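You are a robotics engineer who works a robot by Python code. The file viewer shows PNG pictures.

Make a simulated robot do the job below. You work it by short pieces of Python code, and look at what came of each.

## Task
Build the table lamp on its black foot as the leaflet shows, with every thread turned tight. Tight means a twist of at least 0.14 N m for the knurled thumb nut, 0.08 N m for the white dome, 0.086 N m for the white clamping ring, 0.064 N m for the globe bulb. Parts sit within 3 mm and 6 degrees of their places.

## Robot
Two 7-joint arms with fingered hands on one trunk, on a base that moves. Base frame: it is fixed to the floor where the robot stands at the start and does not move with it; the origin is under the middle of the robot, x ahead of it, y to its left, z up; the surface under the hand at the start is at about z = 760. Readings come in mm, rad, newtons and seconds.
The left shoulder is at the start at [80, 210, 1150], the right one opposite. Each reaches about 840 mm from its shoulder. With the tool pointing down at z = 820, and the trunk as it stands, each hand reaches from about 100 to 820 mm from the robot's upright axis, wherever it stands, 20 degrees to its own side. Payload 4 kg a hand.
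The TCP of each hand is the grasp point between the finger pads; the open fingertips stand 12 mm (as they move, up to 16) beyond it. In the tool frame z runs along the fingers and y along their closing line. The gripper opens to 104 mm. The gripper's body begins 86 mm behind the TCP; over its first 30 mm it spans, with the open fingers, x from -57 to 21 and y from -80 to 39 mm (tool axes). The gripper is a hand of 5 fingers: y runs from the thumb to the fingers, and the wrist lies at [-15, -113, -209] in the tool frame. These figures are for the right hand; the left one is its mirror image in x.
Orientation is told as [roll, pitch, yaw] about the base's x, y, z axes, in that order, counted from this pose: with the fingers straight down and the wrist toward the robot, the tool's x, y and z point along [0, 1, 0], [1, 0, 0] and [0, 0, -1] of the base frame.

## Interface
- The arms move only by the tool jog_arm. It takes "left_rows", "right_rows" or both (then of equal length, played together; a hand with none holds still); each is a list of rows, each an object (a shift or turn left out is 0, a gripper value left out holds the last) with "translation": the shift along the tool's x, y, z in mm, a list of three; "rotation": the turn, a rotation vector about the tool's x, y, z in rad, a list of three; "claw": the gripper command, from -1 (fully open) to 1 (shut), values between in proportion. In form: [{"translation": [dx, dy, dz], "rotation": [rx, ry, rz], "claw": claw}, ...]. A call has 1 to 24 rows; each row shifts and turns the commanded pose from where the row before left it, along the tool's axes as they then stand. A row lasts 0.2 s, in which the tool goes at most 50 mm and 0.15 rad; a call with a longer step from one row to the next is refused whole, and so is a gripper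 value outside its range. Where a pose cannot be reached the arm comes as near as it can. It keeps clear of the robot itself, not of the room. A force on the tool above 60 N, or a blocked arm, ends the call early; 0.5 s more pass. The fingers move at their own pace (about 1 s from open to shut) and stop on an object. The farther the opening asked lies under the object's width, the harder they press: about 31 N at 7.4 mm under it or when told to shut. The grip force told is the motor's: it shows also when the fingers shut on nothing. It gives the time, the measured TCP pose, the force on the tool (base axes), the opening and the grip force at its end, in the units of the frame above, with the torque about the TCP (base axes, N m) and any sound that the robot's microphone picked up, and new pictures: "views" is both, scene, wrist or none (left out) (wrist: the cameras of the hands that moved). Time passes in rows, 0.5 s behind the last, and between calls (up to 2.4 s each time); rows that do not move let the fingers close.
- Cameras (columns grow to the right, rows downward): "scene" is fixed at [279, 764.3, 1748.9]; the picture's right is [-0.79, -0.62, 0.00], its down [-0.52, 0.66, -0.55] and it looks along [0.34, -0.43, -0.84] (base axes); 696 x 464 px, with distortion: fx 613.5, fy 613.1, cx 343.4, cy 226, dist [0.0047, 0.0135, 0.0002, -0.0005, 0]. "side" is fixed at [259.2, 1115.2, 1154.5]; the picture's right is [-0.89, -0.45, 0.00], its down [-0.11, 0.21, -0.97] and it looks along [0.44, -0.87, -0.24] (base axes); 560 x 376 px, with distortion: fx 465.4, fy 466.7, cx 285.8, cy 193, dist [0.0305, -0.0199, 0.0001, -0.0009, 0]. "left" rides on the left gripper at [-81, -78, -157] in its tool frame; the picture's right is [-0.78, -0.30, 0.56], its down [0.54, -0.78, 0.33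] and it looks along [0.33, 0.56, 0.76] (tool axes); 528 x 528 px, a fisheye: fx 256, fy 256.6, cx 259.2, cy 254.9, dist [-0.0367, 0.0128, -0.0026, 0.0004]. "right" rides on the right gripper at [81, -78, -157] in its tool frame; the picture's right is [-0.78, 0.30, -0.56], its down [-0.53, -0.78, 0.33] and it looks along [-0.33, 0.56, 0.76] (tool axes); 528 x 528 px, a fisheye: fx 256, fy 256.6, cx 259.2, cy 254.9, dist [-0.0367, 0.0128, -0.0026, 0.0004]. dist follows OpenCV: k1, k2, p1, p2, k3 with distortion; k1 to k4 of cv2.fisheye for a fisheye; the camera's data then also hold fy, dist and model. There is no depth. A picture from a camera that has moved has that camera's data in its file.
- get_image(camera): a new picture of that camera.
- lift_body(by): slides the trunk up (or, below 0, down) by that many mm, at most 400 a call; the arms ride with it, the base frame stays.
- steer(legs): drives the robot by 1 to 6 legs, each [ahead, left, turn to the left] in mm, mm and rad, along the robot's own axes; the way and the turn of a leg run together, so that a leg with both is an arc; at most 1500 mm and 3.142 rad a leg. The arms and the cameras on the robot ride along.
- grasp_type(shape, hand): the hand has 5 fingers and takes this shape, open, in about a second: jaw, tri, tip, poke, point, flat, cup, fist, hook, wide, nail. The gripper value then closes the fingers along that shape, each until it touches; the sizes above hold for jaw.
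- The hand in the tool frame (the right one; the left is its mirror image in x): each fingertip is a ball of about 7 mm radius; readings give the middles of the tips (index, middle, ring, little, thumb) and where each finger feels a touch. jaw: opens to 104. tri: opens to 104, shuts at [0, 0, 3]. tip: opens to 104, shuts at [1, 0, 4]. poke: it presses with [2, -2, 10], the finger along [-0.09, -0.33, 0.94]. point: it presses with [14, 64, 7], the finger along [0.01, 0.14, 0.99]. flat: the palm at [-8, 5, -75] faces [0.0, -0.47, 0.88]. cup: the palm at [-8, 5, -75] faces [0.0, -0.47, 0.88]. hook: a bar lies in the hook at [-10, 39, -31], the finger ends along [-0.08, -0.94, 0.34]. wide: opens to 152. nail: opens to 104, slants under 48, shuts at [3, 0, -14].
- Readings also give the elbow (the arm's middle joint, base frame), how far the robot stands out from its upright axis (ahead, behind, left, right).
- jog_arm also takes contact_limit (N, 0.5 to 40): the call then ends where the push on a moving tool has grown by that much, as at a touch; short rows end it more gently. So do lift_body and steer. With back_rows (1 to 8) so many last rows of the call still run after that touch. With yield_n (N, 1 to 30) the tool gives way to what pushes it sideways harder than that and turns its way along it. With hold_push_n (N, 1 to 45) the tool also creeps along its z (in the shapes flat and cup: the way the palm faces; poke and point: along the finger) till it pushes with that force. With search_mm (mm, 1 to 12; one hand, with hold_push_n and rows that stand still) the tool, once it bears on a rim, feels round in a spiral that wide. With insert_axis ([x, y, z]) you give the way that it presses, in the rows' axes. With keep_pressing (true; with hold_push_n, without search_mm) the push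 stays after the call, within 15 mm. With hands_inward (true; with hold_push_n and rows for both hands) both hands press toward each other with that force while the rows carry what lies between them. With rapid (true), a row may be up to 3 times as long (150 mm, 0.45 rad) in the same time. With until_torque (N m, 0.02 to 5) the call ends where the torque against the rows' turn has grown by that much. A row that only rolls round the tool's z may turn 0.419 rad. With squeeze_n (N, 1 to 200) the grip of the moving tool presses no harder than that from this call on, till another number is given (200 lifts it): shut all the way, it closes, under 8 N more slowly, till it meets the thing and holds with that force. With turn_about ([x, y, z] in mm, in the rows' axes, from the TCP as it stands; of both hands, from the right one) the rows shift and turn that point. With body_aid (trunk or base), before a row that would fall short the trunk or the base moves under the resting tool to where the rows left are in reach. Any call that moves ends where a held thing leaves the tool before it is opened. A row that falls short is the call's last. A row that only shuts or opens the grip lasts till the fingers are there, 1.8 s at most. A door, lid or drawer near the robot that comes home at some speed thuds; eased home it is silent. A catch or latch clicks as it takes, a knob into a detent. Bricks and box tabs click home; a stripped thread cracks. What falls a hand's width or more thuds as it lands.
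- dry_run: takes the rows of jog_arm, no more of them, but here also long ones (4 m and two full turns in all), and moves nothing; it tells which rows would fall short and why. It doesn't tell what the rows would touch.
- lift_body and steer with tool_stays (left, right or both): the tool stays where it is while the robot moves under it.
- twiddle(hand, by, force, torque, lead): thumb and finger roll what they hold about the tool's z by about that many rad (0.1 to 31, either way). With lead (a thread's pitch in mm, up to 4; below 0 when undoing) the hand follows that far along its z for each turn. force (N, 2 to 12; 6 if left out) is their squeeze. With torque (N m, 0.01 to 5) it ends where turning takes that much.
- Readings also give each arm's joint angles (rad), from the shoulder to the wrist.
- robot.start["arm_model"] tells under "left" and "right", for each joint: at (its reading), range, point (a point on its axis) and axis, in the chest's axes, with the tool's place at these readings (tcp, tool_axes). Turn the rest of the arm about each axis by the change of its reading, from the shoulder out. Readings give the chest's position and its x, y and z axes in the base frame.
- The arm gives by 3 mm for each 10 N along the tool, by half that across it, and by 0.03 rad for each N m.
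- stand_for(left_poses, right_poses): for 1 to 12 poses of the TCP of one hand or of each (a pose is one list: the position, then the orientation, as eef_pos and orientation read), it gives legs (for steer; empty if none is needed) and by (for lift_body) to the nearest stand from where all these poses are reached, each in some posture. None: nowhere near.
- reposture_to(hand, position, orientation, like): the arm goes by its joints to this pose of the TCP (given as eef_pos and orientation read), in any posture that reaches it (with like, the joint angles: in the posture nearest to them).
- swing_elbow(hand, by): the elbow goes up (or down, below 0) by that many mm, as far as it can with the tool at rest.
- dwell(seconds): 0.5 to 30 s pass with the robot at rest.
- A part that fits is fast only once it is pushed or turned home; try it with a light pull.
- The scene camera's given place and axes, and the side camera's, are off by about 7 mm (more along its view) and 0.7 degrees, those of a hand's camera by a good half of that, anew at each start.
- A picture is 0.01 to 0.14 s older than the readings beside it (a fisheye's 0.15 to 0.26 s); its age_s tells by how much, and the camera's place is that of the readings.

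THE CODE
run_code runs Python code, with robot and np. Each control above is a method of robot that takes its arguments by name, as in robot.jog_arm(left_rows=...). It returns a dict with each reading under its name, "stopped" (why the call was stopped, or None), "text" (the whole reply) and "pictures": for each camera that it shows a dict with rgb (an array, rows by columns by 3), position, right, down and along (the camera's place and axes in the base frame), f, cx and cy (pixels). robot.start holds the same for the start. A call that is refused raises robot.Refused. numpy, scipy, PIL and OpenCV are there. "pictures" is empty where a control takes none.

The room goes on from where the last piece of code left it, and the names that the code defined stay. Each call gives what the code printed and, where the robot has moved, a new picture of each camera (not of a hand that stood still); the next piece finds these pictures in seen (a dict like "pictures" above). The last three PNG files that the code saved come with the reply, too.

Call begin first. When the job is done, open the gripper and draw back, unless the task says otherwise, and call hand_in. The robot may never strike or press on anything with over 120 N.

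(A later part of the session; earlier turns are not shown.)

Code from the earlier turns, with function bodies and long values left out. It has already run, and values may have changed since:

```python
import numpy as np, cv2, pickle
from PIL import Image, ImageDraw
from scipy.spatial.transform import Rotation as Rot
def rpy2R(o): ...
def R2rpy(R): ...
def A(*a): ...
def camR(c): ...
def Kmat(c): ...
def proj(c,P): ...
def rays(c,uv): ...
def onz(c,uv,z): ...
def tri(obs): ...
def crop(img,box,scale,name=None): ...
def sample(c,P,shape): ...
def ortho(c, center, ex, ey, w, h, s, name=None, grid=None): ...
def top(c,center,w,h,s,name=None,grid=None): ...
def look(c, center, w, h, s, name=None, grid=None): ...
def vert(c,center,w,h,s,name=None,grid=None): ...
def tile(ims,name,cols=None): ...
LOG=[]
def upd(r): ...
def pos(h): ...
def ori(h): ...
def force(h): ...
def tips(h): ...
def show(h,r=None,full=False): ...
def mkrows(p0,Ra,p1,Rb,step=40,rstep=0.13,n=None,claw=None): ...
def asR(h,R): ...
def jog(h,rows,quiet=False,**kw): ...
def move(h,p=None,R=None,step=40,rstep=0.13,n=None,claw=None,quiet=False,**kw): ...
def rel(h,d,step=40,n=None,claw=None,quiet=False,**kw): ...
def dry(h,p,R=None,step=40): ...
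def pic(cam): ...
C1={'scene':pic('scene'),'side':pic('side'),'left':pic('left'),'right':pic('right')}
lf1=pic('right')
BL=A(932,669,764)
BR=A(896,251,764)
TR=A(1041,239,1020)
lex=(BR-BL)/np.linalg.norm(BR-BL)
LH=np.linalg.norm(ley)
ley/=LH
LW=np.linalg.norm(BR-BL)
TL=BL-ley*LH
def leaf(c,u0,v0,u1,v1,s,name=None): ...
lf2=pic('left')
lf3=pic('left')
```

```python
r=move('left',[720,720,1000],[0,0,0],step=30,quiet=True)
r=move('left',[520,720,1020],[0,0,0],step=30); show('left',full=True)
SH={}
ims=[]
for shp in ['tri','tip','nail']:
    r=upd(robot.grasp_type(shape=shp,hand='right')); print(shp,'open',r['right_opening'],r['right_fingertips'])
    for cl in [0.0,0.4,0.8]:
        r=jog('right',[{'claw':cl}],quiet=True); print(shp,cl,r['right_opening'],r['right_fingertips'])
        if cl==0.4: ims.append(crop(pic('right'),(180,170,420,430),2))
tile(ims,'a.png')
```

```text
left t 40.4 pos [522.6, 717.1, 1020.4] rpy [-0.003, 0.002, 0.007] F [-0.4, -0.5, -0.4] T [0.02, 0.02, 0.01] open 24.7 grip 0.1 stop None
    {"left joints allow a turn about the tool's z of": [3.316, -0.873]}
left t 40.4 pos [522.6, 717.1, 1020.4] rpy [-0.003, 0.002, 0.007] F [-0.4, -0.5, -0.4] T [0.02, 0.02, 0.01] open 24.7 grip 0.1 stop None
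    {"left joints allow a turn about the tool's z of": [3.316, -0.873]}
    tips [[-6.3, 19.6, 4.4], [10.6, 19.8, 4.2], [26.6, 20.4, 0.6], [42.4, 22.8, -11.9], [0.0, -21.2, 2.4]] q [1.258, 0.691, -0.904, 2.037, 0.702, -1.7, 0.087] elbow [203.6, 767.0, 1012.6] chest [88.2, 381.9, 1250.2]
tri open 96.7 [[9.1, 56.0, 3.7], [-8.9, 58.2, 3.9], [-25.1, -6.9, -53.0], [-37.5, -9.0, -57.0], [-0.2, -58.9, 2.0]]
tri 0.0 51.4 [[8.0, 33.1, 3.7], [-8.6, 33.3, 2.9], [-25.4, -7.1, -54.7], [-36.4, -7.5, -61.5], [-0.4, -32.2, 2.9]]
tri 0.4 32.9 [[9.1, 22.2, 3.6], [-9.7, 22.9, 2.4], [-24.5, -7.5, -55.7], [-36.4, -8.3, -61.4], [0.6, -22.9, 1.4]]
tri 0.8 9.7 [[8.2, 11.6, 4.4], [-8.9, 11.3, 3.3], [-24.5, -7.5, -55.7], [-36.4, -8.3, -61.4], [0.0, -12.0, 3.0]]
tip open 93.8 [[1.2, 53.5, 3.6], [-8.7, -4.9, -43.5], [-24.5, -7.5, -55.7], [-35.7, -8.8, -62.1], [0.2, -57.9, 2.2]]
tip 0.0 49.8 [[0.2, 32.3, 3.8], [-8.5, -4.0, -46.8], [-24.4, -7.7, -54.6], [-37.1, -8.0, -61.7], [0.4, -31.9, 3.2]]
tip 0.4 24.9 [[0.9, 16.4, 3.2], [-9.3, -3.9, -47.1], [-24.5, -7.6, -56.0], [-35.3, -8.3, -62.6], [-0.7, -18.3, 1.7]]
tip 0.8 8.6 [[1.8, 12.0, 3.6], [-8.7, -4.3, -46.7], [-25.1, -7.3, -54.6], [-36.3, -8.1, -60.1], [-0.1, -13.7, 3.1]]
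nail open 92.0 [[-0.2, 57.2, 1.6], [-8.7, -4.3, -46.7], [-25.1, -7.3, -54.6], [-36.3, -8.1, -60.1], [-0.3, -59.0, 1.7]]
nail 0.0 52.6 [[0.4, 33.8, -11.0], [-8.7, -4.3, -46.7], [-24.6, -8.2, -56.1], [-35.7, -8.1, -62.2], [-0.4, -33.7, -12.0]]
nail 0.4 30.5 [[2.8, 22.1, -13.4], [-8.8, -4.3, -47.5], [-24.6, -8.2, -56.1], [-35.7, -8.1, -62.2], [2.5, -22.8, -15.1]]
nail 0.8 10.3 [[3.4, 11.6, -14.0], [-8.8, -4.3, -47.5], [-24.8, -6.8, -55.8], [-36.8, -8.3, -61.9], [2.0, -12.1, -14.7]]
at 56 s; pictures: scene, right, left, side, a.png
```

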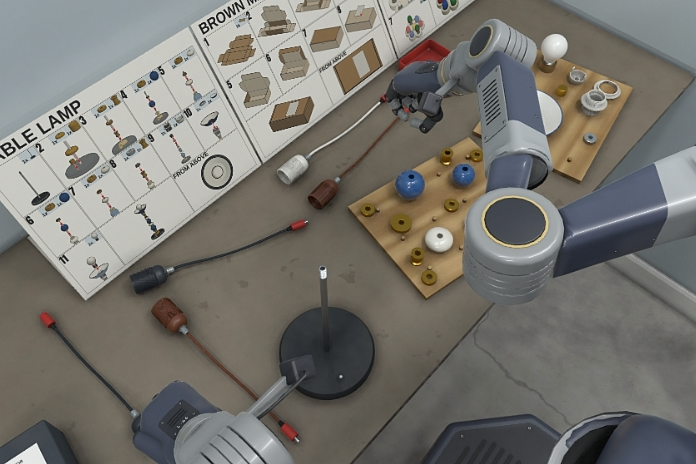

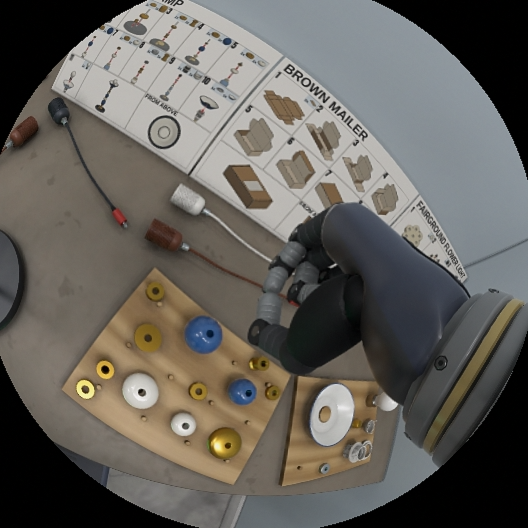

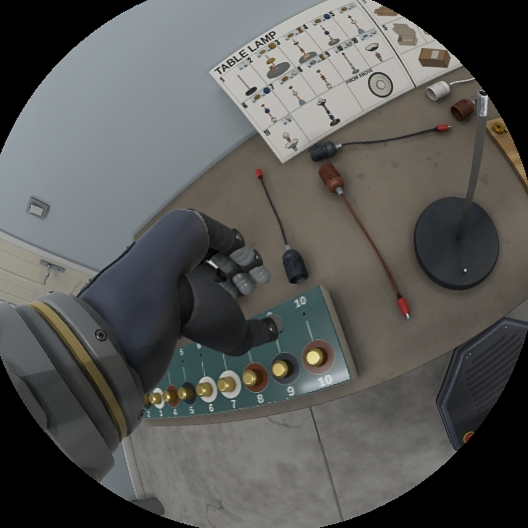

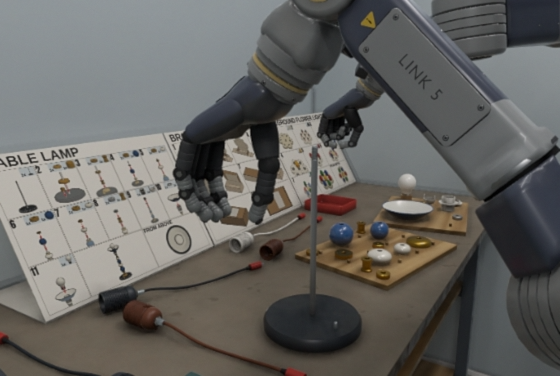

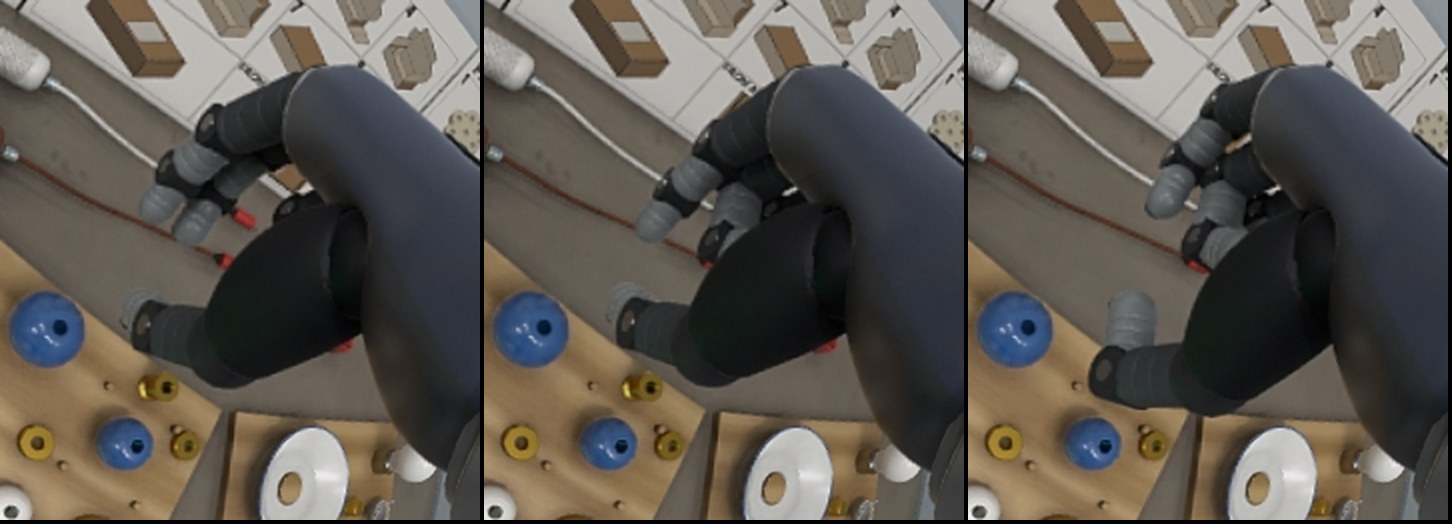

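```python
r=upd(robot.grasp_type(shape='tip',hand='right'))
r=move('left',[440,830,1050],[0,0,0],step=35); 
r=upd(robot.steer(legs=[[0,-150,0]])); print(r['stopped'],r['robot x, y, heading']); show('right',full=True); show('left',full=True)
CAL=[]
def go(h,p,R=None,step=35,tol=1.2,quiet=True,**kw):
    r=move(h,p,R,step=step,quiet=True,**kw)
    if not quiet: show(h)
    return r
for p,o in [([560,60,900],[0,0,0]),([500,20,880],[0,0,0.5]),([520,120,900],[0.5,0,0.5]),([480,-20,880],[0.4,-0.3,0.0])]:
    d=robot.dry_run(right_rows=mkrows(pos('right'),ori('right'),A(*p),rpy2R(o)))
    print(d['text'].split('\n')[0])
    r=go('right',p,o,claw=0.0); show('right',full=True); r=jog('right',[{}],quiet=True); CAL.append(pic('right'))
tile([c['rgb'] for c in CAL],'a.png',2)
```

```text
left t 58.7 pos [439.5, 830.4, 1051.2] rpy [0.004, 0.004, -0.001] F [-0.1, -0.3, 0.1] T [0.02, 0.03, 0.0] open 24.7 grip 0.1 stop None
    {"left joints allow a turn about the tool's z of": [2.618, -2.269]}
None [85.2, 228.0, 0.006]
right t 60.7 pos [621.6, 11.6, 997.9] rpy [0.004, -0.002, -0.099] F [0.0, 0.7, -0.6] T [-0.01, -0.01, 0.03] open 97.0 grip 0.0 stop None
    tips [[-0.1, 56.7, 3.1], [-10.1, -3.8, -47.5], [-24.8, -6.8, -55.8], [-36.8, -8.3, -61.9], [0.6, -59.4, 2.1]] q [-0.86, 1.473, 1.648, 1.801, -0.929, -1.117, -0.984] elbow [346.0, 258.0, 1220.6] chest [87.9, 231.1, 1248.7]
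left t 60.7 pos [439.4, 680.2, 1051.4] rpy [0.004, 0.004, -0.001] F [-0.2, -0.3, 0.2] T [-0.04, 0.04, 0.04] open 24.7 grip 0.1 stop None
    tips [[-6.3, 19.6, 4.4], [10.6, 19.8, 4.2], [26.6, 20.4, 0.6], [42.4, 22.8, -11.9], [0.0, -21.2, 2.4]] q [1.567, 0.77, -0.698, 1.963, 1.005, -1.831, -0.258] elbow [152.9, 637.6, 1021.8] chest [87.9, 231.1, 1248.7]
every row is in reach
right t 62.0 pos [559.1, 59.1, 899.9] rpy [-0.005, 0.003, -0.001] F [-0.5, 0.8, 0.1] T [0.0, -0.01, 0.0] open 48.5 grip 0.0 stop None
    {"right joints allow a turn about the tool's z of": [0.524, -2.443]}
    tips [[-0.8, 30.5, 3.6], [-10.1, -3.8, -47.5], [-25.3, -6.9, -56.4], [-36.1, -8.3, -62.0], [-0.2, -31.6, 3.2]] q [-1.108, 1.258, 1.927, 1.913, -0.557, -1.009, -1.136] elbow [278.1, 285.9, 1162.6] chest [85.6, 231.0, 1250.5]
every row is in reach
right t 64.2 pos [501.4, 19.0, 881.1] rpy [-0.003, -0.004, 0.505] F [-1.0, 0.3, 0.5] T [0.01, 0.01, -0.03] open 51.1 grip 0.0 stop None
    {"right joints allow a turn about the tool's z of": [1.222, -1.571]}
    tips [[-0.5, 32.2, 3.7], [-10.1, -3.8, -47.5], [-24.5, -7.3, -54.7], [-35.9, -8.8, -61.1], [0.2, -34.3, 3.0]] q [-0.916, 0.979, 1.908, 1.977, -0.251, -1.607, -1.677] elbow [304.0, 232.6, 1085.6] chest [86.1, 231.4, 1249.3]
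every row is in reach
right t 65.9 pos [519.1, 118.6, 900.4] rpy [0.507, 0.003, 0.504] F [0.0, -0.2, -0.8] T [0.0, 0.01, -0.02] open 51.1 grip 0.1 stop None
    {"right joints allow a turn about the tool's z of": [4.014, -1.92]}
    tips [[-0.5, 32.2, 3.7], [-10.1, -3.8, -47.5], [-24.5, -7.3, -54.7], [-35.9, -8.8, -61.1], [0.2, -34.3, 3.0]] q [-0.787, 1.15, 1.888, 1.738, -0.428, -1.801, -1.391] elbow [346.7, 228.4, 1132.7] chest [87.6, 231.7, 1248.8]
every row is in reach
right t 67.7 pos [481.1, -18.3, 882.0] rpy [0.399, -0.305, 0.0] F [0.0, -0.6, -0.3] T [0.03, 0.05, 0.01] open 51.1 grip 0.1 stop None
    {"right joints allow a turn about the tool's z of": [1.571, -0.873]}
    tips [[-0.5, 32.2, 3.7], [-10.1, -3.8, -47.5], [-24.5, -7.3, -54.7], [-35.9, -8.8, -61.1], [0.2, -34.3, 3.0]] q [-0.545, 1.011, 2.26, 1.962, 0.105, -1.85, -1.684] elbow [379.8, 170.1, 1100.7] chest [88.0, 230.0, 1249.2]
at 68 s; pictures: scene, right, left, side, a.png
```

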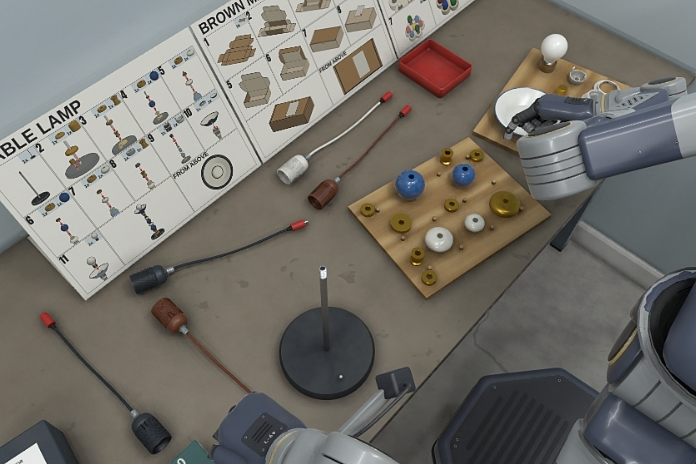

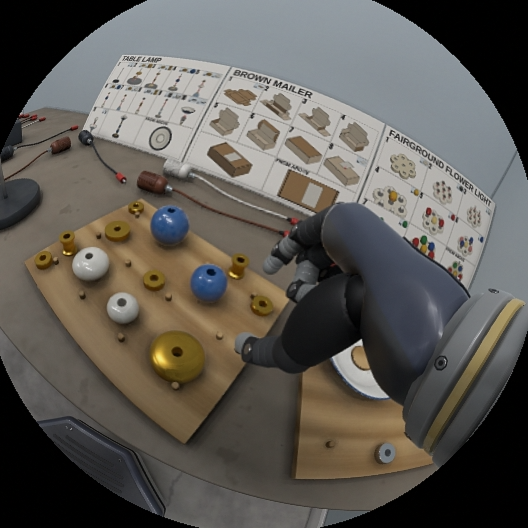

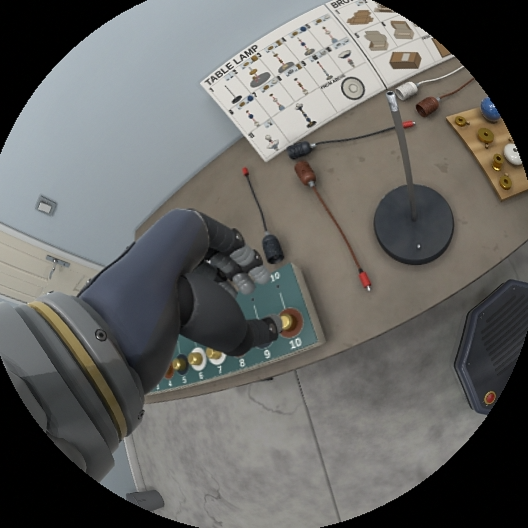

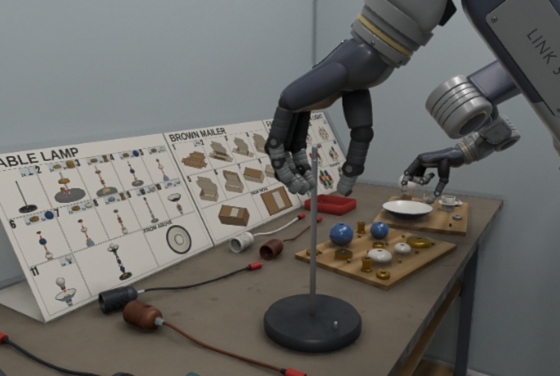

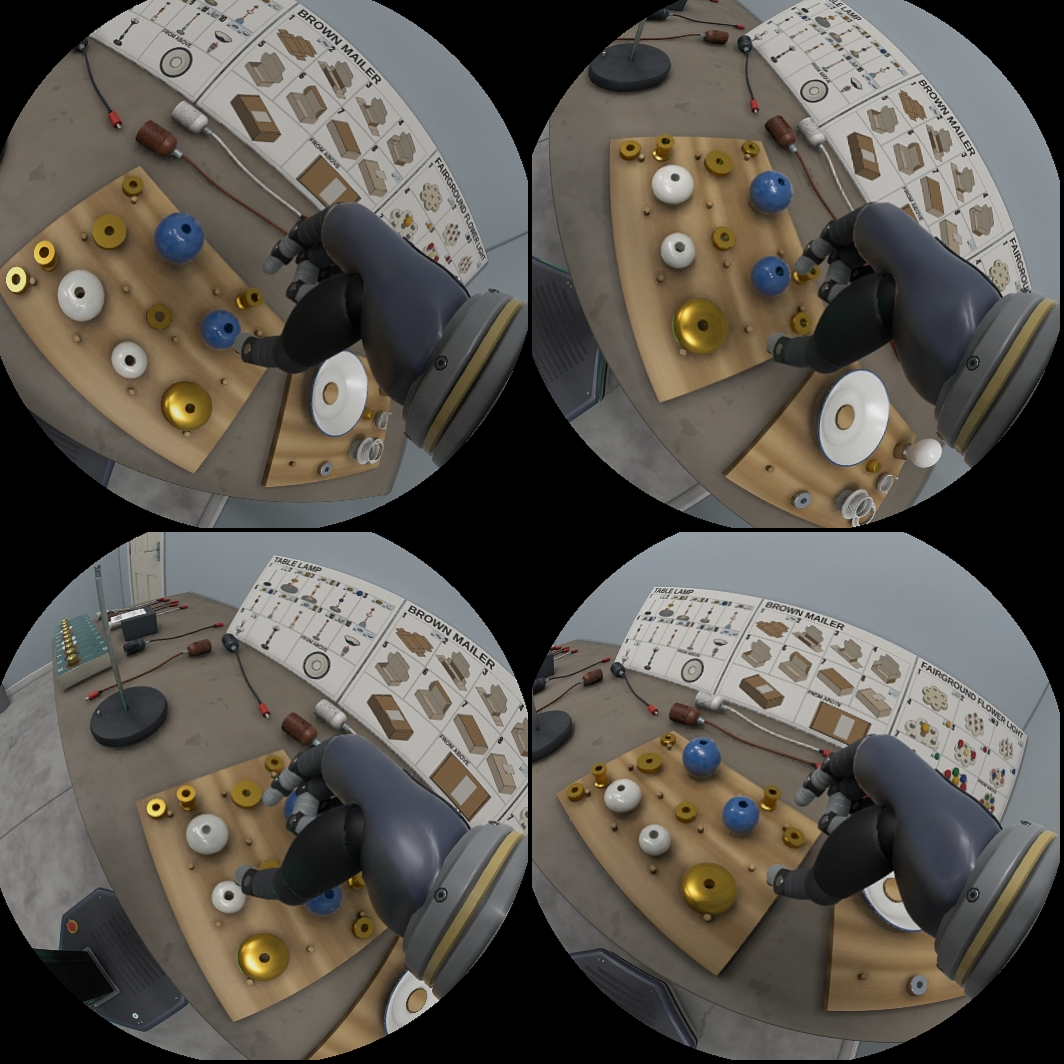

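```python
for p,o in [([560,-20,900],[0,0,-0.6]),([600,80,930],[0.2,0,-1.1]),([620,140,900],[0.45,-0.1,-0.3]),([600,120,930],[0,0,0.6]),([620,60,900],[0.2,0,1.2]),([560,200,880],[0.5,0,1.0]),([500,200,860],[0.5,0,0.3])]:
    rows=mkrows(pos('right'),ori('right'),A(*p),rpy2R(o))
    d=robot.dry_run(right_rows=rows)
    if not d['text'].startswith('every'): print(p,o,d['text']); continue
    r=go('right',p,o); print(r['right_eef_pos'],r['right_orientation'],r['right_elbow'],r['right_joint angles']); r=jog('right',[{}],quiet=True); CAL.append(pic('right'))
tile([c['rgb'] for c in CAL[4:]],'a.png',3)
```

```text
[561.5, -20.6, 897.1] [0.001, -0.003, -0.604] [363.8, 239.4, 1300.7] [-0.782, 1.702, 2.276, 1.866, -0.672, -0.377, -1.154]
[598.7, 77.3, 933.3] [0.2, 0.0, -1.099] [233.0, 299.9, 1158.7] [-1.26, 1.251, 1.714, 1.669, -1.555, -0.857, 0.853]
[621.3, 142.7, 898.9] [0.45, -0.098, -0.301] [210.2, 244.8, 1055.8] [-1.279, 0.855, 1.731, 1.756, -0.195, -0.962, -0.305]
[598.1, 120.5, 929.5] [-0.004, 0.005, 0.6] [274.6, 187.2, 1025.3] [-0.901, 0.752, 1.216, 1.71, -0.187, -1.583, -0.998]
[621.1, 59.0, 899.8] [0.2, -0.009, 1.199] [384.5, 101.2, 1062.8] [-0.29, 0.934, 1.033, 1.079, -0.117, -1.915, -1.56]
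[559.1, 196.5, 881.8] [0.497, 0.003, 1.002] [324.8, 177.3, 1043.7] [-0.684, 0.841, 1.244, 1.23, -0.035, -1.861, -1.131]
[498.6, 200.8, 861.2] [0.501, -0.001, 0.305] [177.4, 228.6, 1035.1] [-1.419, 0.744, 1.915, 1.819, 0.105, -1.45, -0.768]
at 84 s; pictures: scene, right, side, a.png
```

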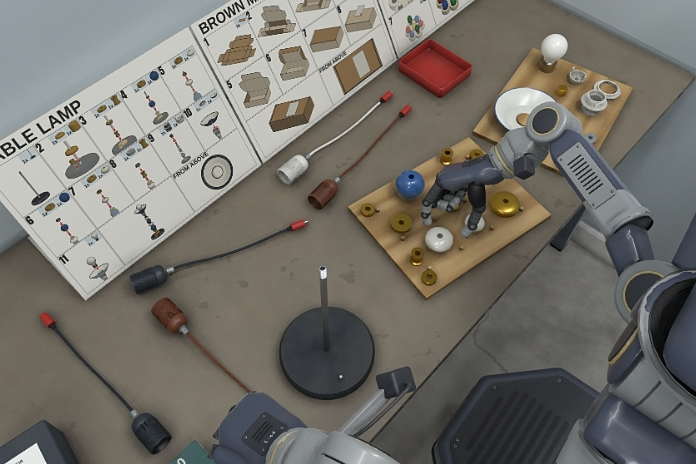

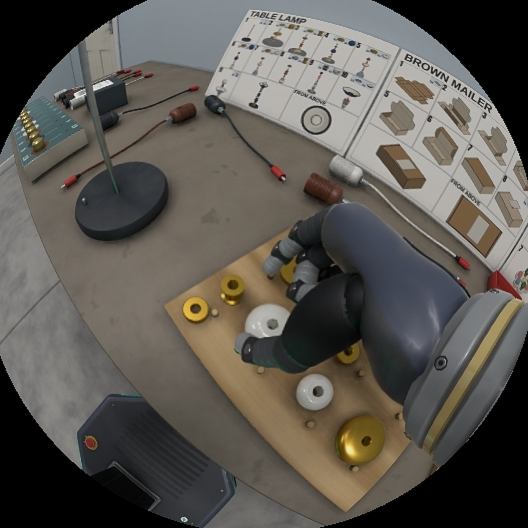

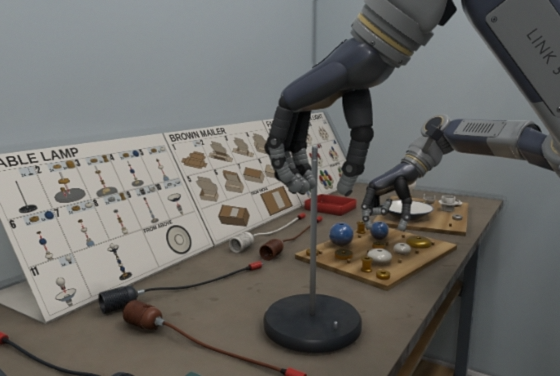

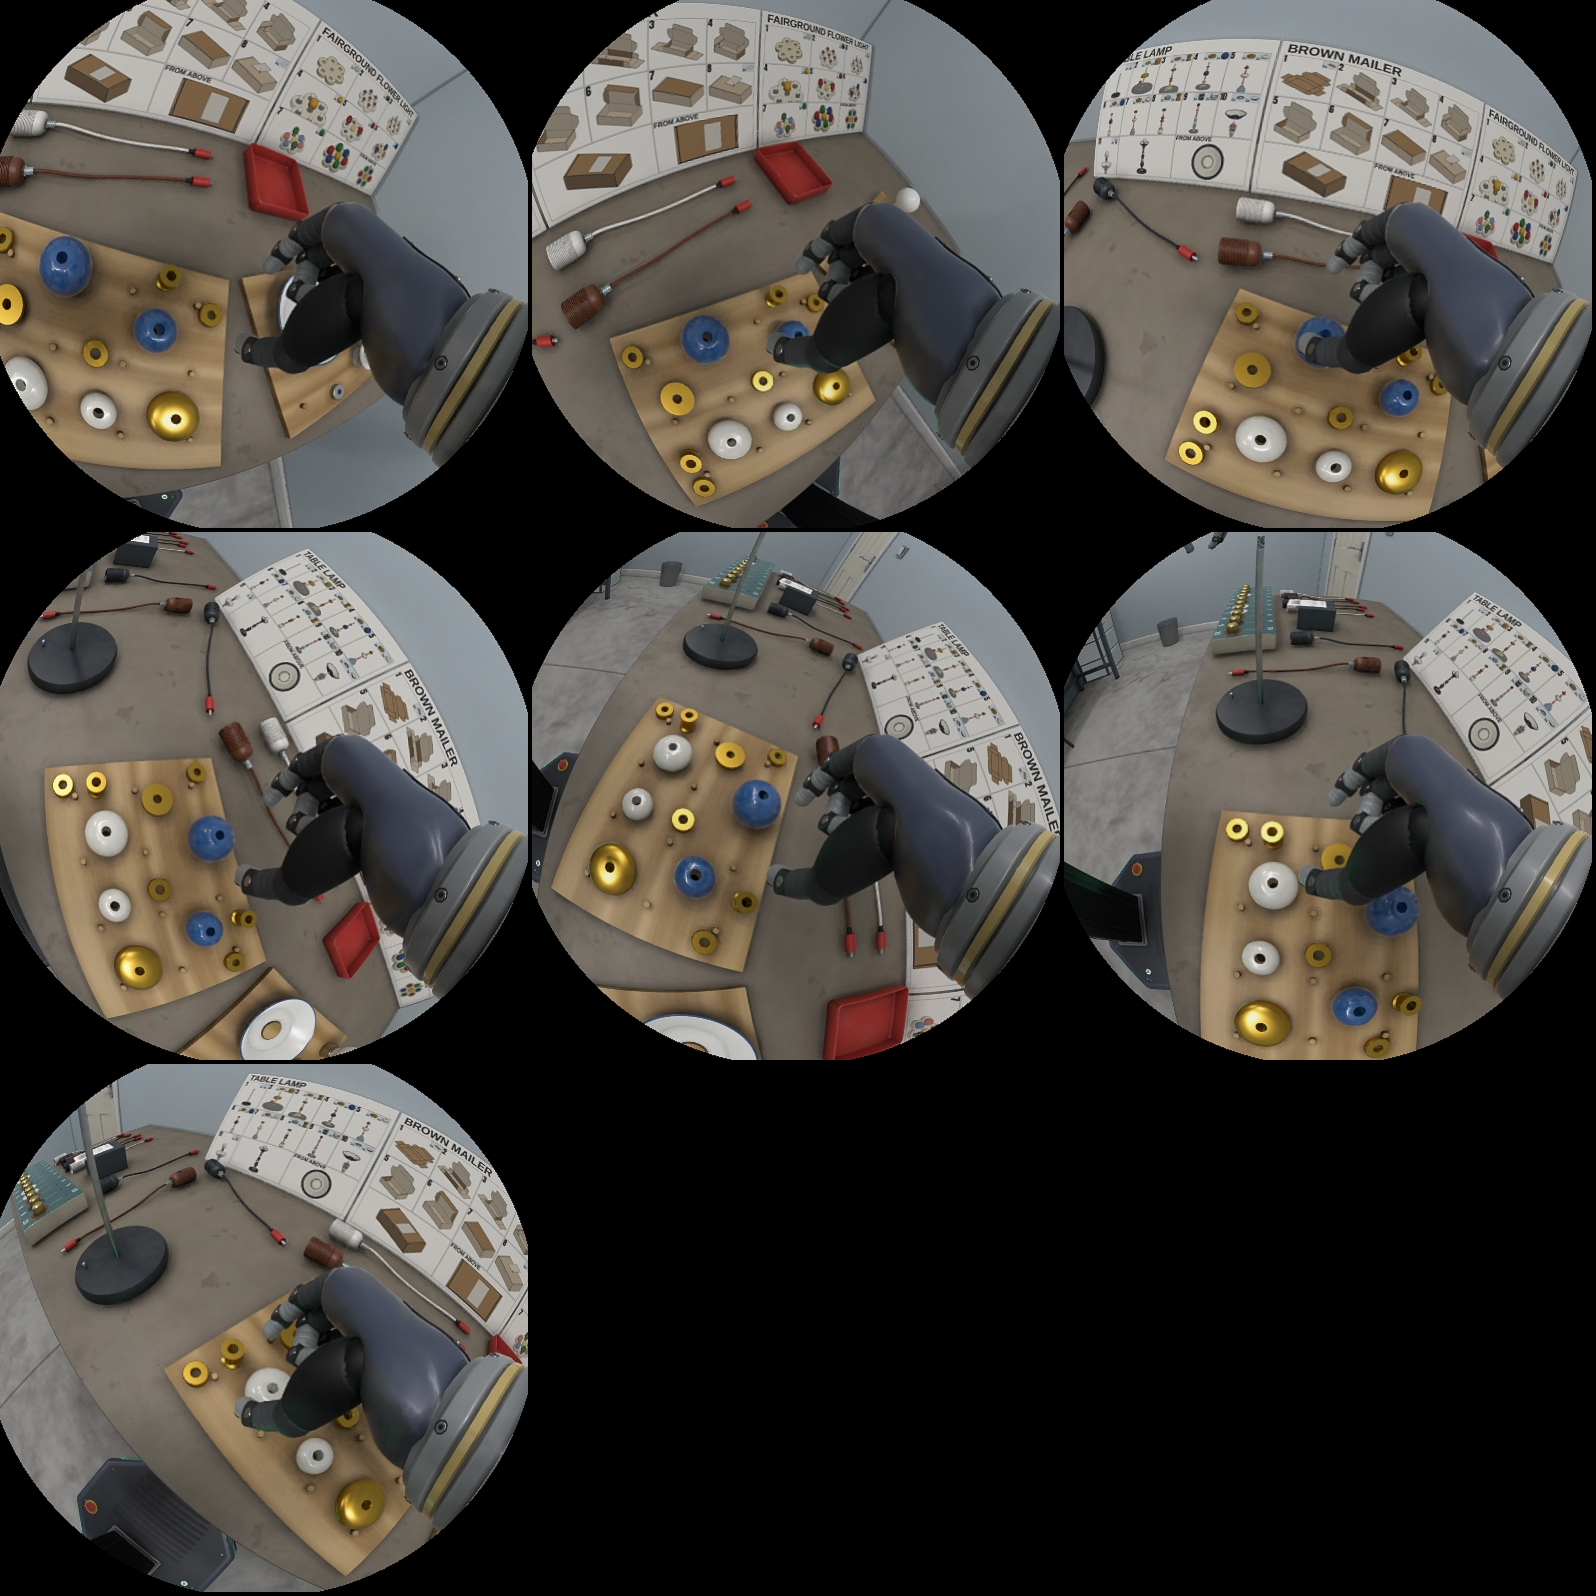

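```python
# hand masks
def handmask(c):
    m=np.full(c['rgb'].shape[:2],255,np.uint8)
    if c['name'] in('left','right'):
        poly=np.array([[215,400],[215,365],[228,325],[245,260],[265,220],[335,192],[375,198],[475,280],[528,280],[528,528],[430,490],[385,410],[300,385]])
        if c['name']=='left': poly=np.c_[527-poly[:,0],poly[:,1]+4]
        cv2.fillPoly(m,[poly.astype(np.int32)],0)
        yy,xx=np.mgrid[:528,:528]; m[np.hypot(xx-c['cx'],yy-c['cy'])>262]=0
    return m
PICS=[c for c in LOG if c['name']=='right' and c['id'] not in (0,)]
PICS=[c for i,c in enumerate(PICS) if i==0 or np.linalg.norm(c['position']-PICS[i-1]['position'])>5]
PICS+= [c for c in LOG if c['name']=='left']+[C1['scene'],C1['side']]
print(len(PICS),[(c['id'],c['name']) for c in PICS])
sift=cv2.SIFT_create(contrastThreshold=0.02,enable_precise_upscale=True) if 'enable_precise_upscale' in cv2.SIFT_create.__doc__ else cv2.SIFT_create(contrastThreshold=0.02)
print(cv2.__version__)
def planefeat(c,center,ex,ey,w,h,s):
    W=int(w*s);H=int(h*s); u,v=np.meshgrid((np.arange(W)-W/2)/s,(np.arange(H)-H/2)/s)
    P=np.array(center,float)+u.reshape(-1,1)*np.array(ex,float)+v.reshape(-1,1)*np.array(ey,float)
    uv=proj(c,P).astype(np.float32); front=((P-c['position'])@c['along']>0).reshape(H,W)
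    im=cv2.remap(c['rgb'],uv[:,0].reshape(H,W),uv[:,1].reshape(H,W),cv2.INTER_CUBIC)
    m=cv2.remap(handmask(c),uv[:,0].reshape(H,W),uv[:,1].reshape(H,W),cv2.INTER_NEAREST)*front
    m=cv2.erode(m.astype(np.uint8),np.ones((15,15),np.uint8))
    g=cv2.cvtColor(im,cv2.COLOR_RGB2GRAY)
    return g,m,P.reshape(H,W,3)
LC=TL+lex*630+ley*147
LV=[planefeat(c,LC,lex,ley,1300,330,1.0) for c in PICS]
tile([cv2.cvtColor(g*(m>0),cv2.COLOR_GRAY2RGB)[::2,::2] for g,m,P in LV],'a.png',3)
```

```text
23 [(2, 'right'), (3, 'right'), (4, 'right'), (9, 'right'), (10, 'right'), (13, 'right'), (16, 'right'), (17, 'right'), (18, 'right'), (19, 'right'), (20, 'right'), (21, 'right'), (22, 'right'), (23, 'right'), (24, 'right'), (25, 'right'), (26, 'right'), (5, 'left'), (8, 'left'), (11, 'left'), (12, 'left'), (6, 'scene'), (7, 'side')]
4.12.0
at 84 s; pictures: a.png
```

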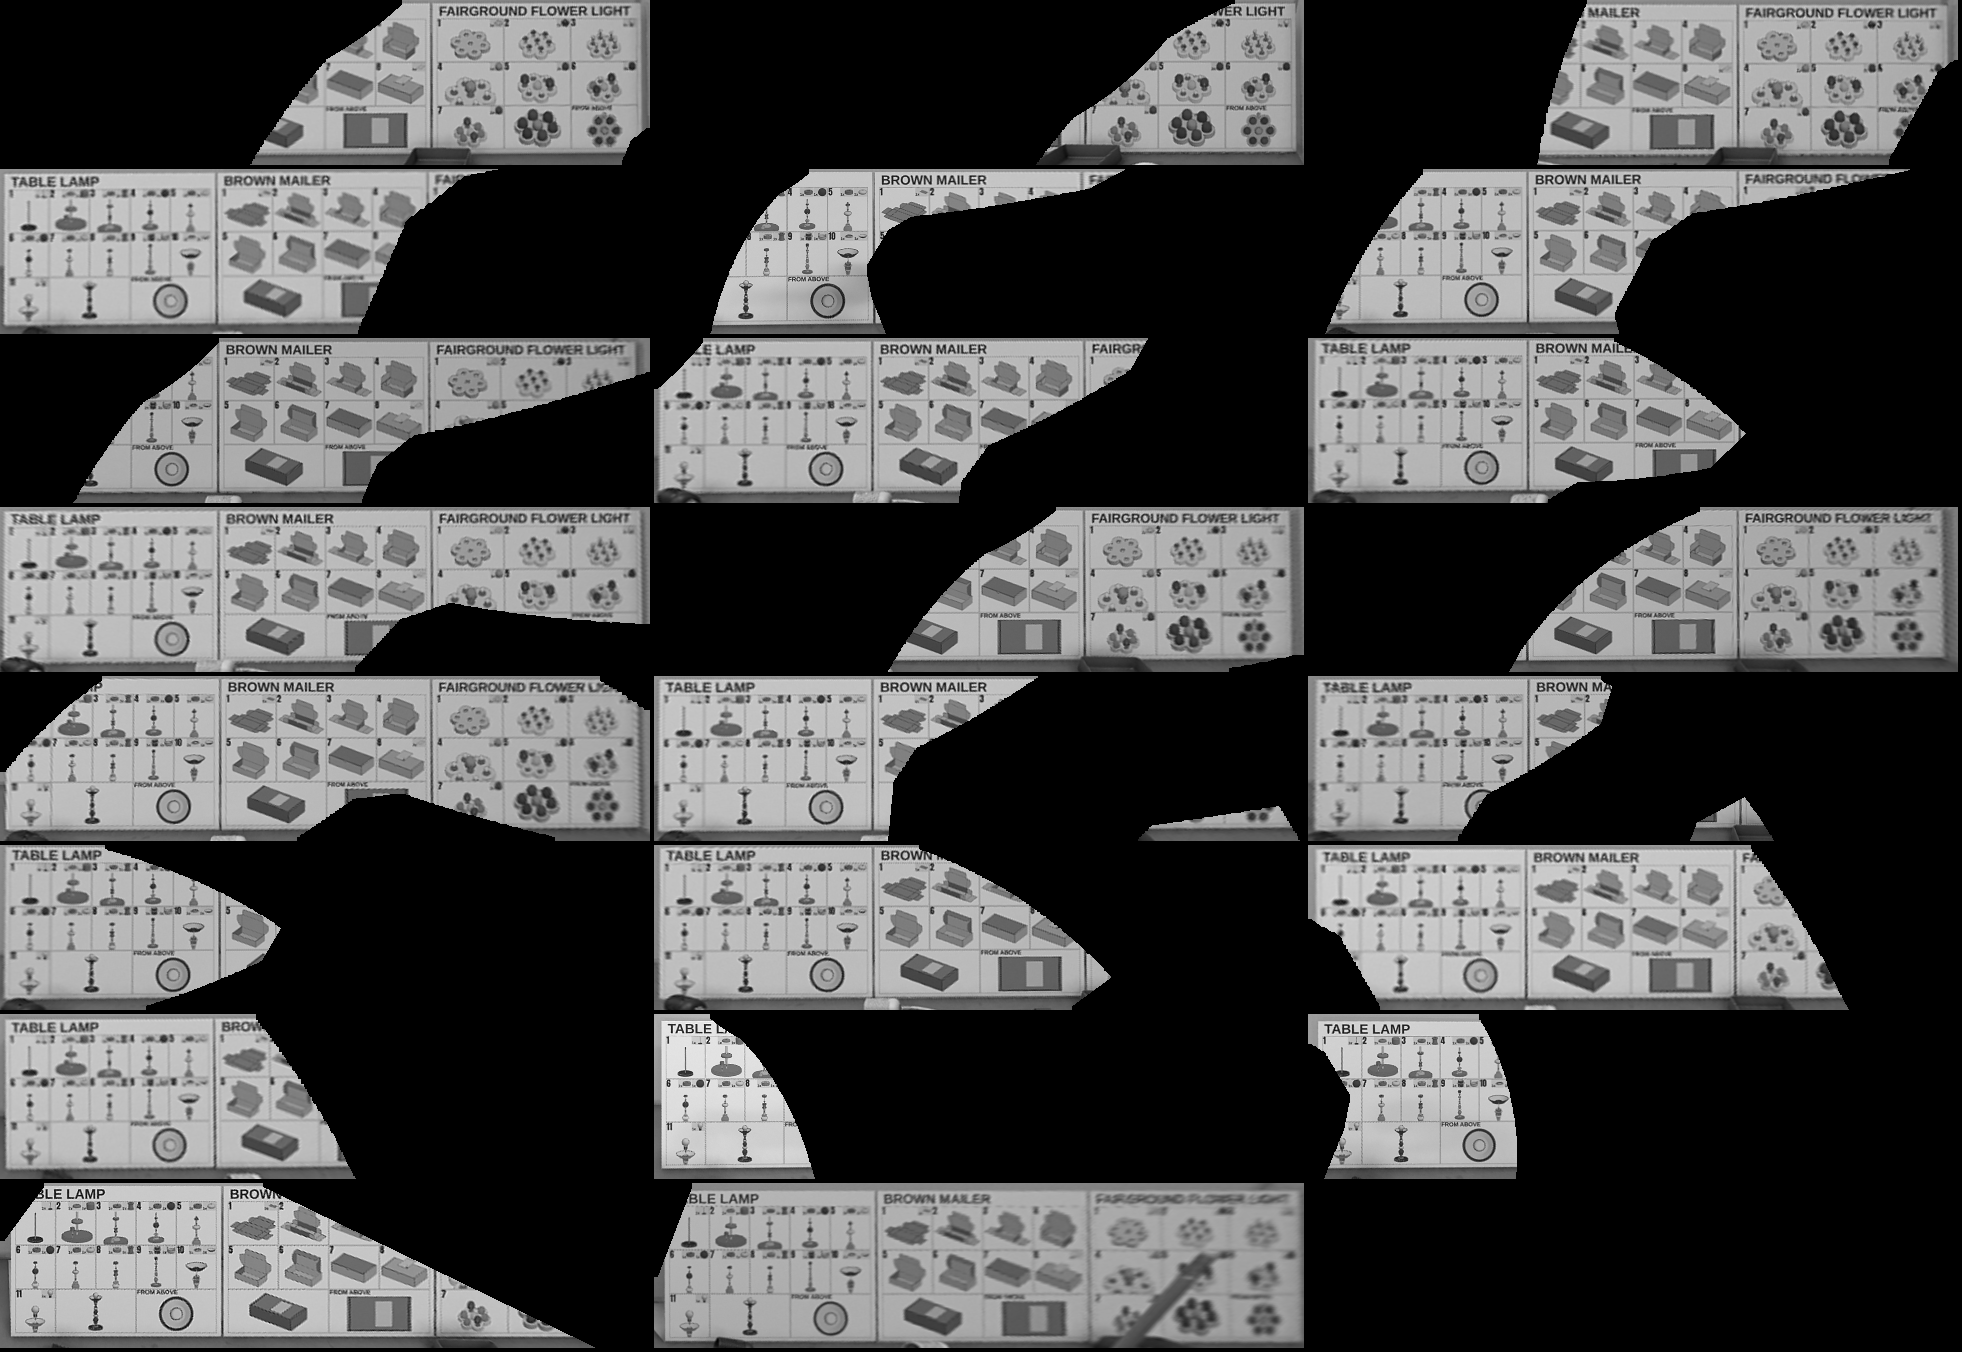

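```python
def subpix(res):
    _,mx,_,(x,y)=cv2.minMaxLoc(res)
    if x<1 or y<1 or x>res.shape[1]-2 or y>res.shape[0]-2: return None
    p=res[y-1:y+2,x-1:x+2].astype(float)
    g=np.array([(p[1,2]-p[1,0])/2,(p[2,1]-p[0,1])/2]); H=np.array([[p[1,2]-2*p[1,1]+p[1,0],(p[2,2]-p[2,0]-p[0,2]+p[0,0])/4],[0,p[2,1]-2*p[1,1]+p[0,1]]]);H[1,0]=H[0,1]
    ev=np.linalg.eigvalsh(-H)
    if ev[0]<=0 or ev[0]/ev[1]<0.12: return None
    d=-np.linalg.solve(H,g)
    if np.abs(d).max()>1: return None
    return x+d[0],y+d[1],mx
def tracks_on(views,pics,pts,hp,sr,thr,blur):
    G=[cv2.GaussianBlur(g.astype(np.float32),(0,0),blur) for g,m,P in views]; P=views[0][2]; out=[]
    e1=P[0,1]-P[0,0]; e2=P[1,0]-P[0,0]
    for (x,y) in pts:
        vis=[i for i,(g,m,_) in enumerate(views) if m[y-hp:y+hp+1,x-hp:x+hp+1].min()>0]
        if len(vis)<3: continue
        ref=min(vis,key=lambda i:np.linalg.norm(pics[i]['position']-P[y,x])/pics[i]['f'])
        T=G[ref][y-hp:y+hp+1,x-hp:x+hp+1]
        if T.std()<1.0: continue
        tr=[(ref,proj(pics[ref],P[y,x])[0])]
        for i in vis:
            if i==ref: continue
            y0=max(0,y-hp-sr);x0=max(0,x-hp-sr)
            res=cv2.matchTemplate(G[i][y0:y+hp+sr+1,x0:x+hp+sr+1],T,cv2.TM_CCOEFF_NORMED); s=subpix(res)
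            if s and s[2]>thr: tr.append((i,proj(pics[i],P[0,0]+e1*(x0+s[0]+hp)+e2*(y0+s[1]+hp))[0]))
        if len(tr)>=3: out.append((P[y,x].copy(),tr))
    return out
pts=[(x,y) for x in range(45,1270,42) for y in range(35,285,40)]
TR1=tracks_on(LV,PICS,pts,22,18,0.85,1.8); print(len(TR1),sum(len(t) for p,t in TR1))
TV=[planefeat(c,[620,200,760],[0,-1,0],[-1,0,0],1400,620,1.0) for c in PICS]
Image.fromarray(np.clip((TV[-2][0].astype(float)-70)*3,0,255).astype(np.uint8)).save('a.png')
Image.fromarray(np.clip((TV[16][0].astype(float)-60)*3,0,255).astype(np.uint8)).save('b.png')
```

```text
191 2117
at 84 s; pictures: a.png, b.png
```

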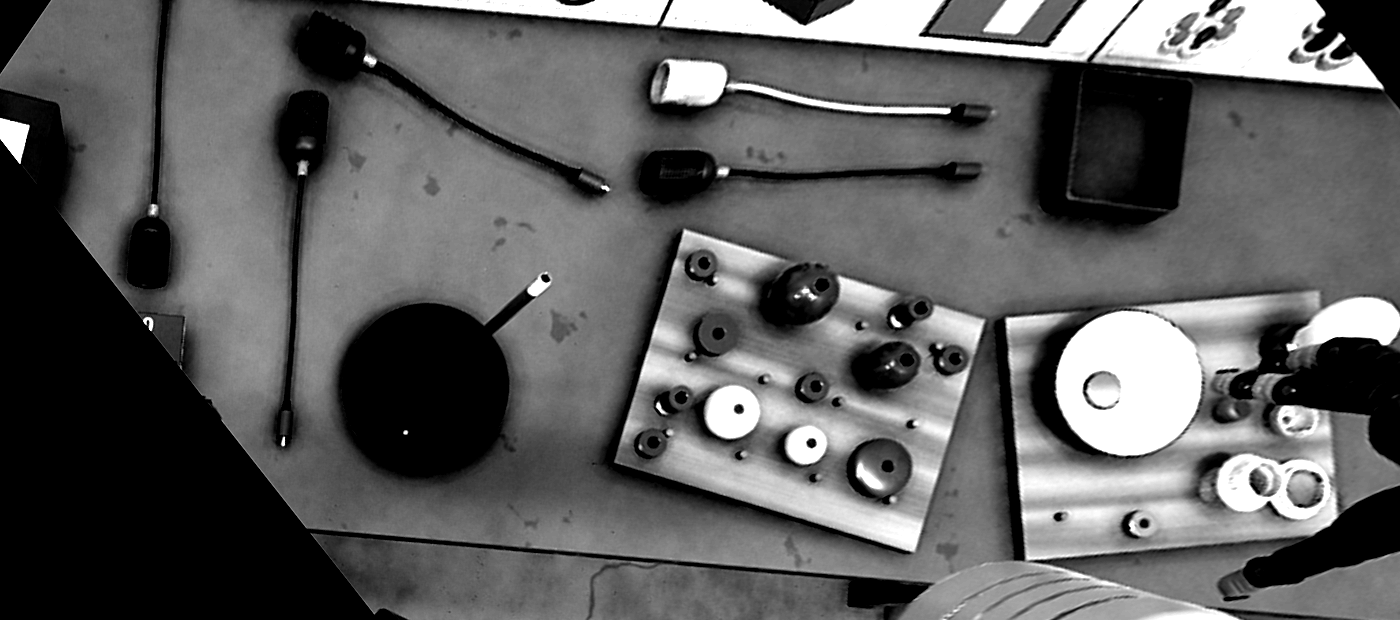

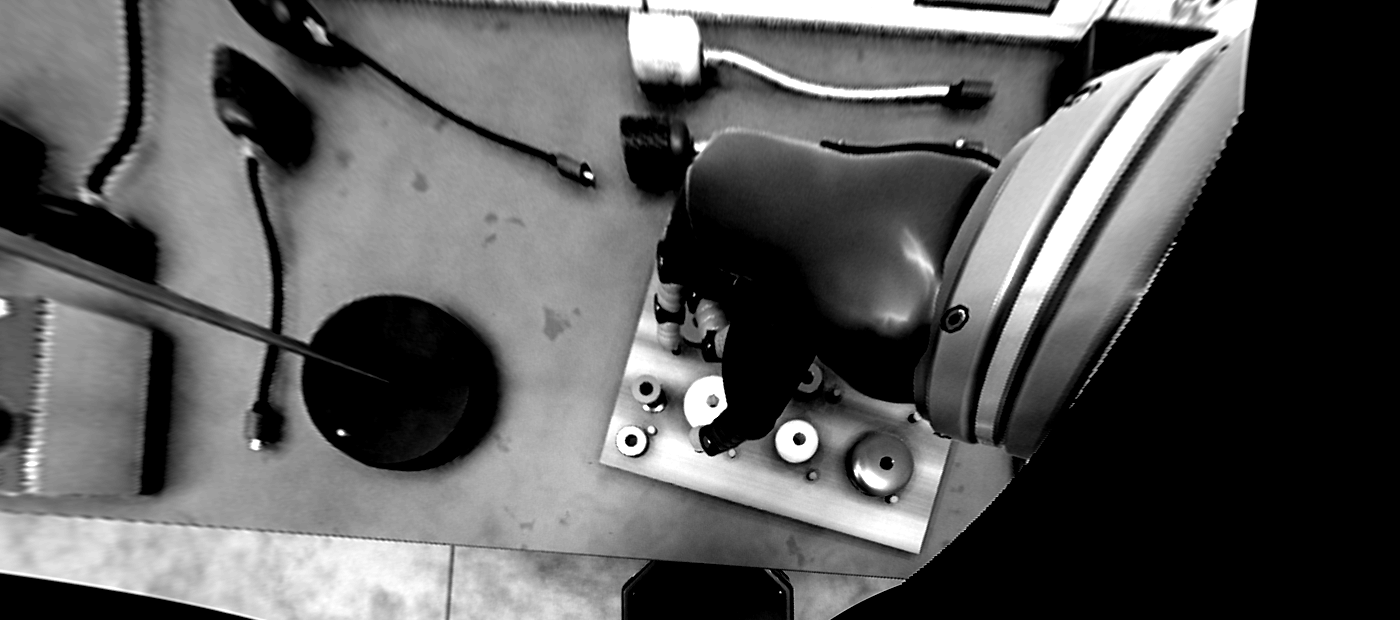

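```python
from scipy.sparse import lil_matrix
def bp(views):
    o=[]
    for g,m,P in views:
        f=np.log(g.astype(np.float32)+5); f=np.clip(f-cv2.medianBlur(g,31).astype(np.float32).__add__(5).__array__().astype(np.float32).clip(1).__class__.view(np.log(cv2.medianBlur(g,31).astype(np.float32)+5)),-0.2,0.1)*400
        o.append((f,m,P))
    return o
def bp(views):
    o=[]
    for g,m,P in views:
        f=np.log(g.astype(np.float32)+5)-np.log(cv2.medianBlur(g,41).astype(np.float32)+5)
        o.append((np.clip(f,-0.2,0.06)*400,m,P))
    return o
stains=[(556,324),(426,184),(500,228),(350,160),(795,547),(947,550),(763,152),(1015,225),(540,519),(1240,118),(500,36),(950,494),(866,64)]
def corr(c,d):
    # d: camera-frame shift (mm) and rotation (rad)
    c=dict(c); M=camR(c); c['position']=c['position']+M.T@d[:3]; M2=Rot.from_rotvec(d[3:]).as_matrix().T@M
    c['right'],c['down'],c['along']=M2; return c
def tcpnoise(c,e):
    c=dict(c); Q=Rot.from_rotvec(e[3:]).as_matrix(); tp=c['tp']
    c['position']=tp+e[:3]+Q@(c['position']-tp); c['right'],c['down'],c['along']=camR(c)@Q.T; return c
NAMES=['right','left','scene','side']
def BA(pics,tracks,x0=None):
    n=len(pics); m=len(tracks); obs=[[] for _ in pics]
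    for j,(P,tr) in enumerate(tracks):
        for i,uv in tr: obs[i].append((j,uv[0],uv[1]))
    obs=[np.array(o).reshape(-1,3) for o in obs]
    sc_=np.array([1,1,1,1e-3,1e-3,1e-3])
    def cams(x):
        o=[]
        for i,c in enumerate(pics):
            k=NAMES.index(c['name']); cc=corr(c,x[6*k:6*k+6]*sc_)
            if k<2: cc=tcpnoise(cc,x[24+6*i:30+6*i]*sc_)
            o.append(cc)
        return o
    def f(x):
        cs=cams(x); X=x[24+6*n:].reshape(-1,3); r=[]
        for i in range(n):
            if len(obs[i]):
                e=(proj(cs[i],X[obs[i][:,0].astype(int)])-obs[i][:,1:]).ravel()/0.25
                r.append(np.sign(e)*np.sqrt(2*np.log1p(e*e/2)))
        r.append(x[:24]/np.array([4,4,4,7,7,7]*2+[8,8,10,12,12,12]*2)); r.append(x[24:24+6*n]/np.tile([0.8,0.8,0.8,2,2,2],n))
        return np.concatenate(r)
    N=24+6*n+3*m; nr=2*sum(len(o) for o in obs)+24+6*n; J=lil_matrix((nr,N),dtype=int); q=0
    for i in range(n):
        k=NAMES.index(pics[i]['name'])
        for j in obs[i][:,0].astype(int):
            J[q:q+2,6*k:6*k+6]=1;J[q:q+2,24+6*i:30+6*i]=1;J[q:q+2,24+6*n+3*j:27+6*n+3*j]=1;q+=2
    for k in range(24+6*n): J[q+k,k]=1
    x=np.r_[np.zeros(24+6*n) if x0 is None else x0[:24+6*n],np.array([t[0] for t in tracks]).ravel()]
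    from scipy.optimize._numdiff import approx_derivative, group_columns
    J=J.tocsr(); groups=group_columns(J)
    for it in range(25):
        r=f(x); Jm=approx_derivative(f,x,method='2-point',abs_step=1e-3,sparsity=(J,groups))
        # IRLS style step
        H=(Jm.T@Jm).toarray(); g=Jm.T@r; lam=1e-6
        while True:
            dx=-np.linalg.solve(H+lam*np.diag(np.diag(H))+1e-6*np.eye(N),g)
            if (f(x+dx)**2).sum()<(r**2).sum() or lam>1e3: break
            lam*=10
        x=x+dx
        if np.abs(dx[:24]).max()<0.01: break
    cov=np.linalg.inv(H+1e-6*np.eye(N)); r=f(x)
    print('it',it,'rms',np.sqrt((r[:q]**2).mean()))
    for k,nm in enumerate(NAMES): print(nm,x[6*k:6*k+6],'+-',np.sqrt(np.diag(cov)[6*k:6*k+6]))
    E=x[24:24+6*n].reshape(-1,6); print('pose noise rms',np.sqrt((E[:-2]**2).mean(0)))
    return x,cams(x),x[24+6*n:].reshape(-1,3)
TR2=tracks_on(bp(TV),PICS,stains,17,14,0.7,1.5); print([(len(t)) for p,t in TR2])
import time; t=time.time()
xb,CS,X=BA(PICS,TR1+TR2); print(time.time()-t); print(X[len(TR1):])
```

```text
[13, 12, 13, 14, 10, 8, 6, 7, 9, 3, 11, 5, 11]
it 24 rms 0.3076566207497657
right [-2.62   2.626  5.563 -0.477  2.705  3.736] +- [0.511 0.603 0.687 0.79  0.893 0.824]
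left [ 0.301  0.434 -5.276 -1.118  5.105  3.034] +- [0.903 0.863 0.827 1.488 1.338 1.305]
scene [ 0.45  -2.617  4.122 -4.73  -1.703 -7.896] +- [1.362 1.361 1.131 1.065 1.11  0.85 ]
side [-1.413 -1.791  4.22   0.968 -5.574 -0.636] +- [1.097 1.265 1.048 0.861 0.896 0.921]
pose noise rms [0.826 0.949 0.562 1.187 0.941 1.425]
12.852888345718384
[[ 606.269  341.364  760.418]
 [ 742.99   477.213  760.457]
 [ 700.195  395.632  760.495]
 [ 764.793  549.557  760.421]
 [ 383.588  102.144  760.858]
 [ 383.398  -44.245  760.422]
 [ 772.089  134.349  762.275]
 [ 700.122 -111.439  759.471]
 [ 412.818  356.973  761.116]
 [ 799.169 -344.742  759.617]
 [ 894.338  397.892  760.72 ]
 [ 433.185  -45.999  762.339]
 [ 859.832   32.876  760.681]]
at 84 s; pictures: none, as the robot has not moved
```

```python
MOUNT={nm:xb[6*k:6*k+6]*A(1,1,1,1e-3,1e-3,1e-3) for k,nm in enumerate(NAMES)}
pickle.dump(MOUNT,open('mount.pkl','wb'))
def cal(c): return corr(c,MOUNT[c['name']])
def shot(cam): return cal(pic(cam))
byid={c['id']:c for c in CS}
ims=[top(byid[i],[540,100,782],400,340,2,grid=50) for i in (16,17,23,24)]
tile(ims,'a.png',2)
```

```text
at 84 s; pictures: a.png
```

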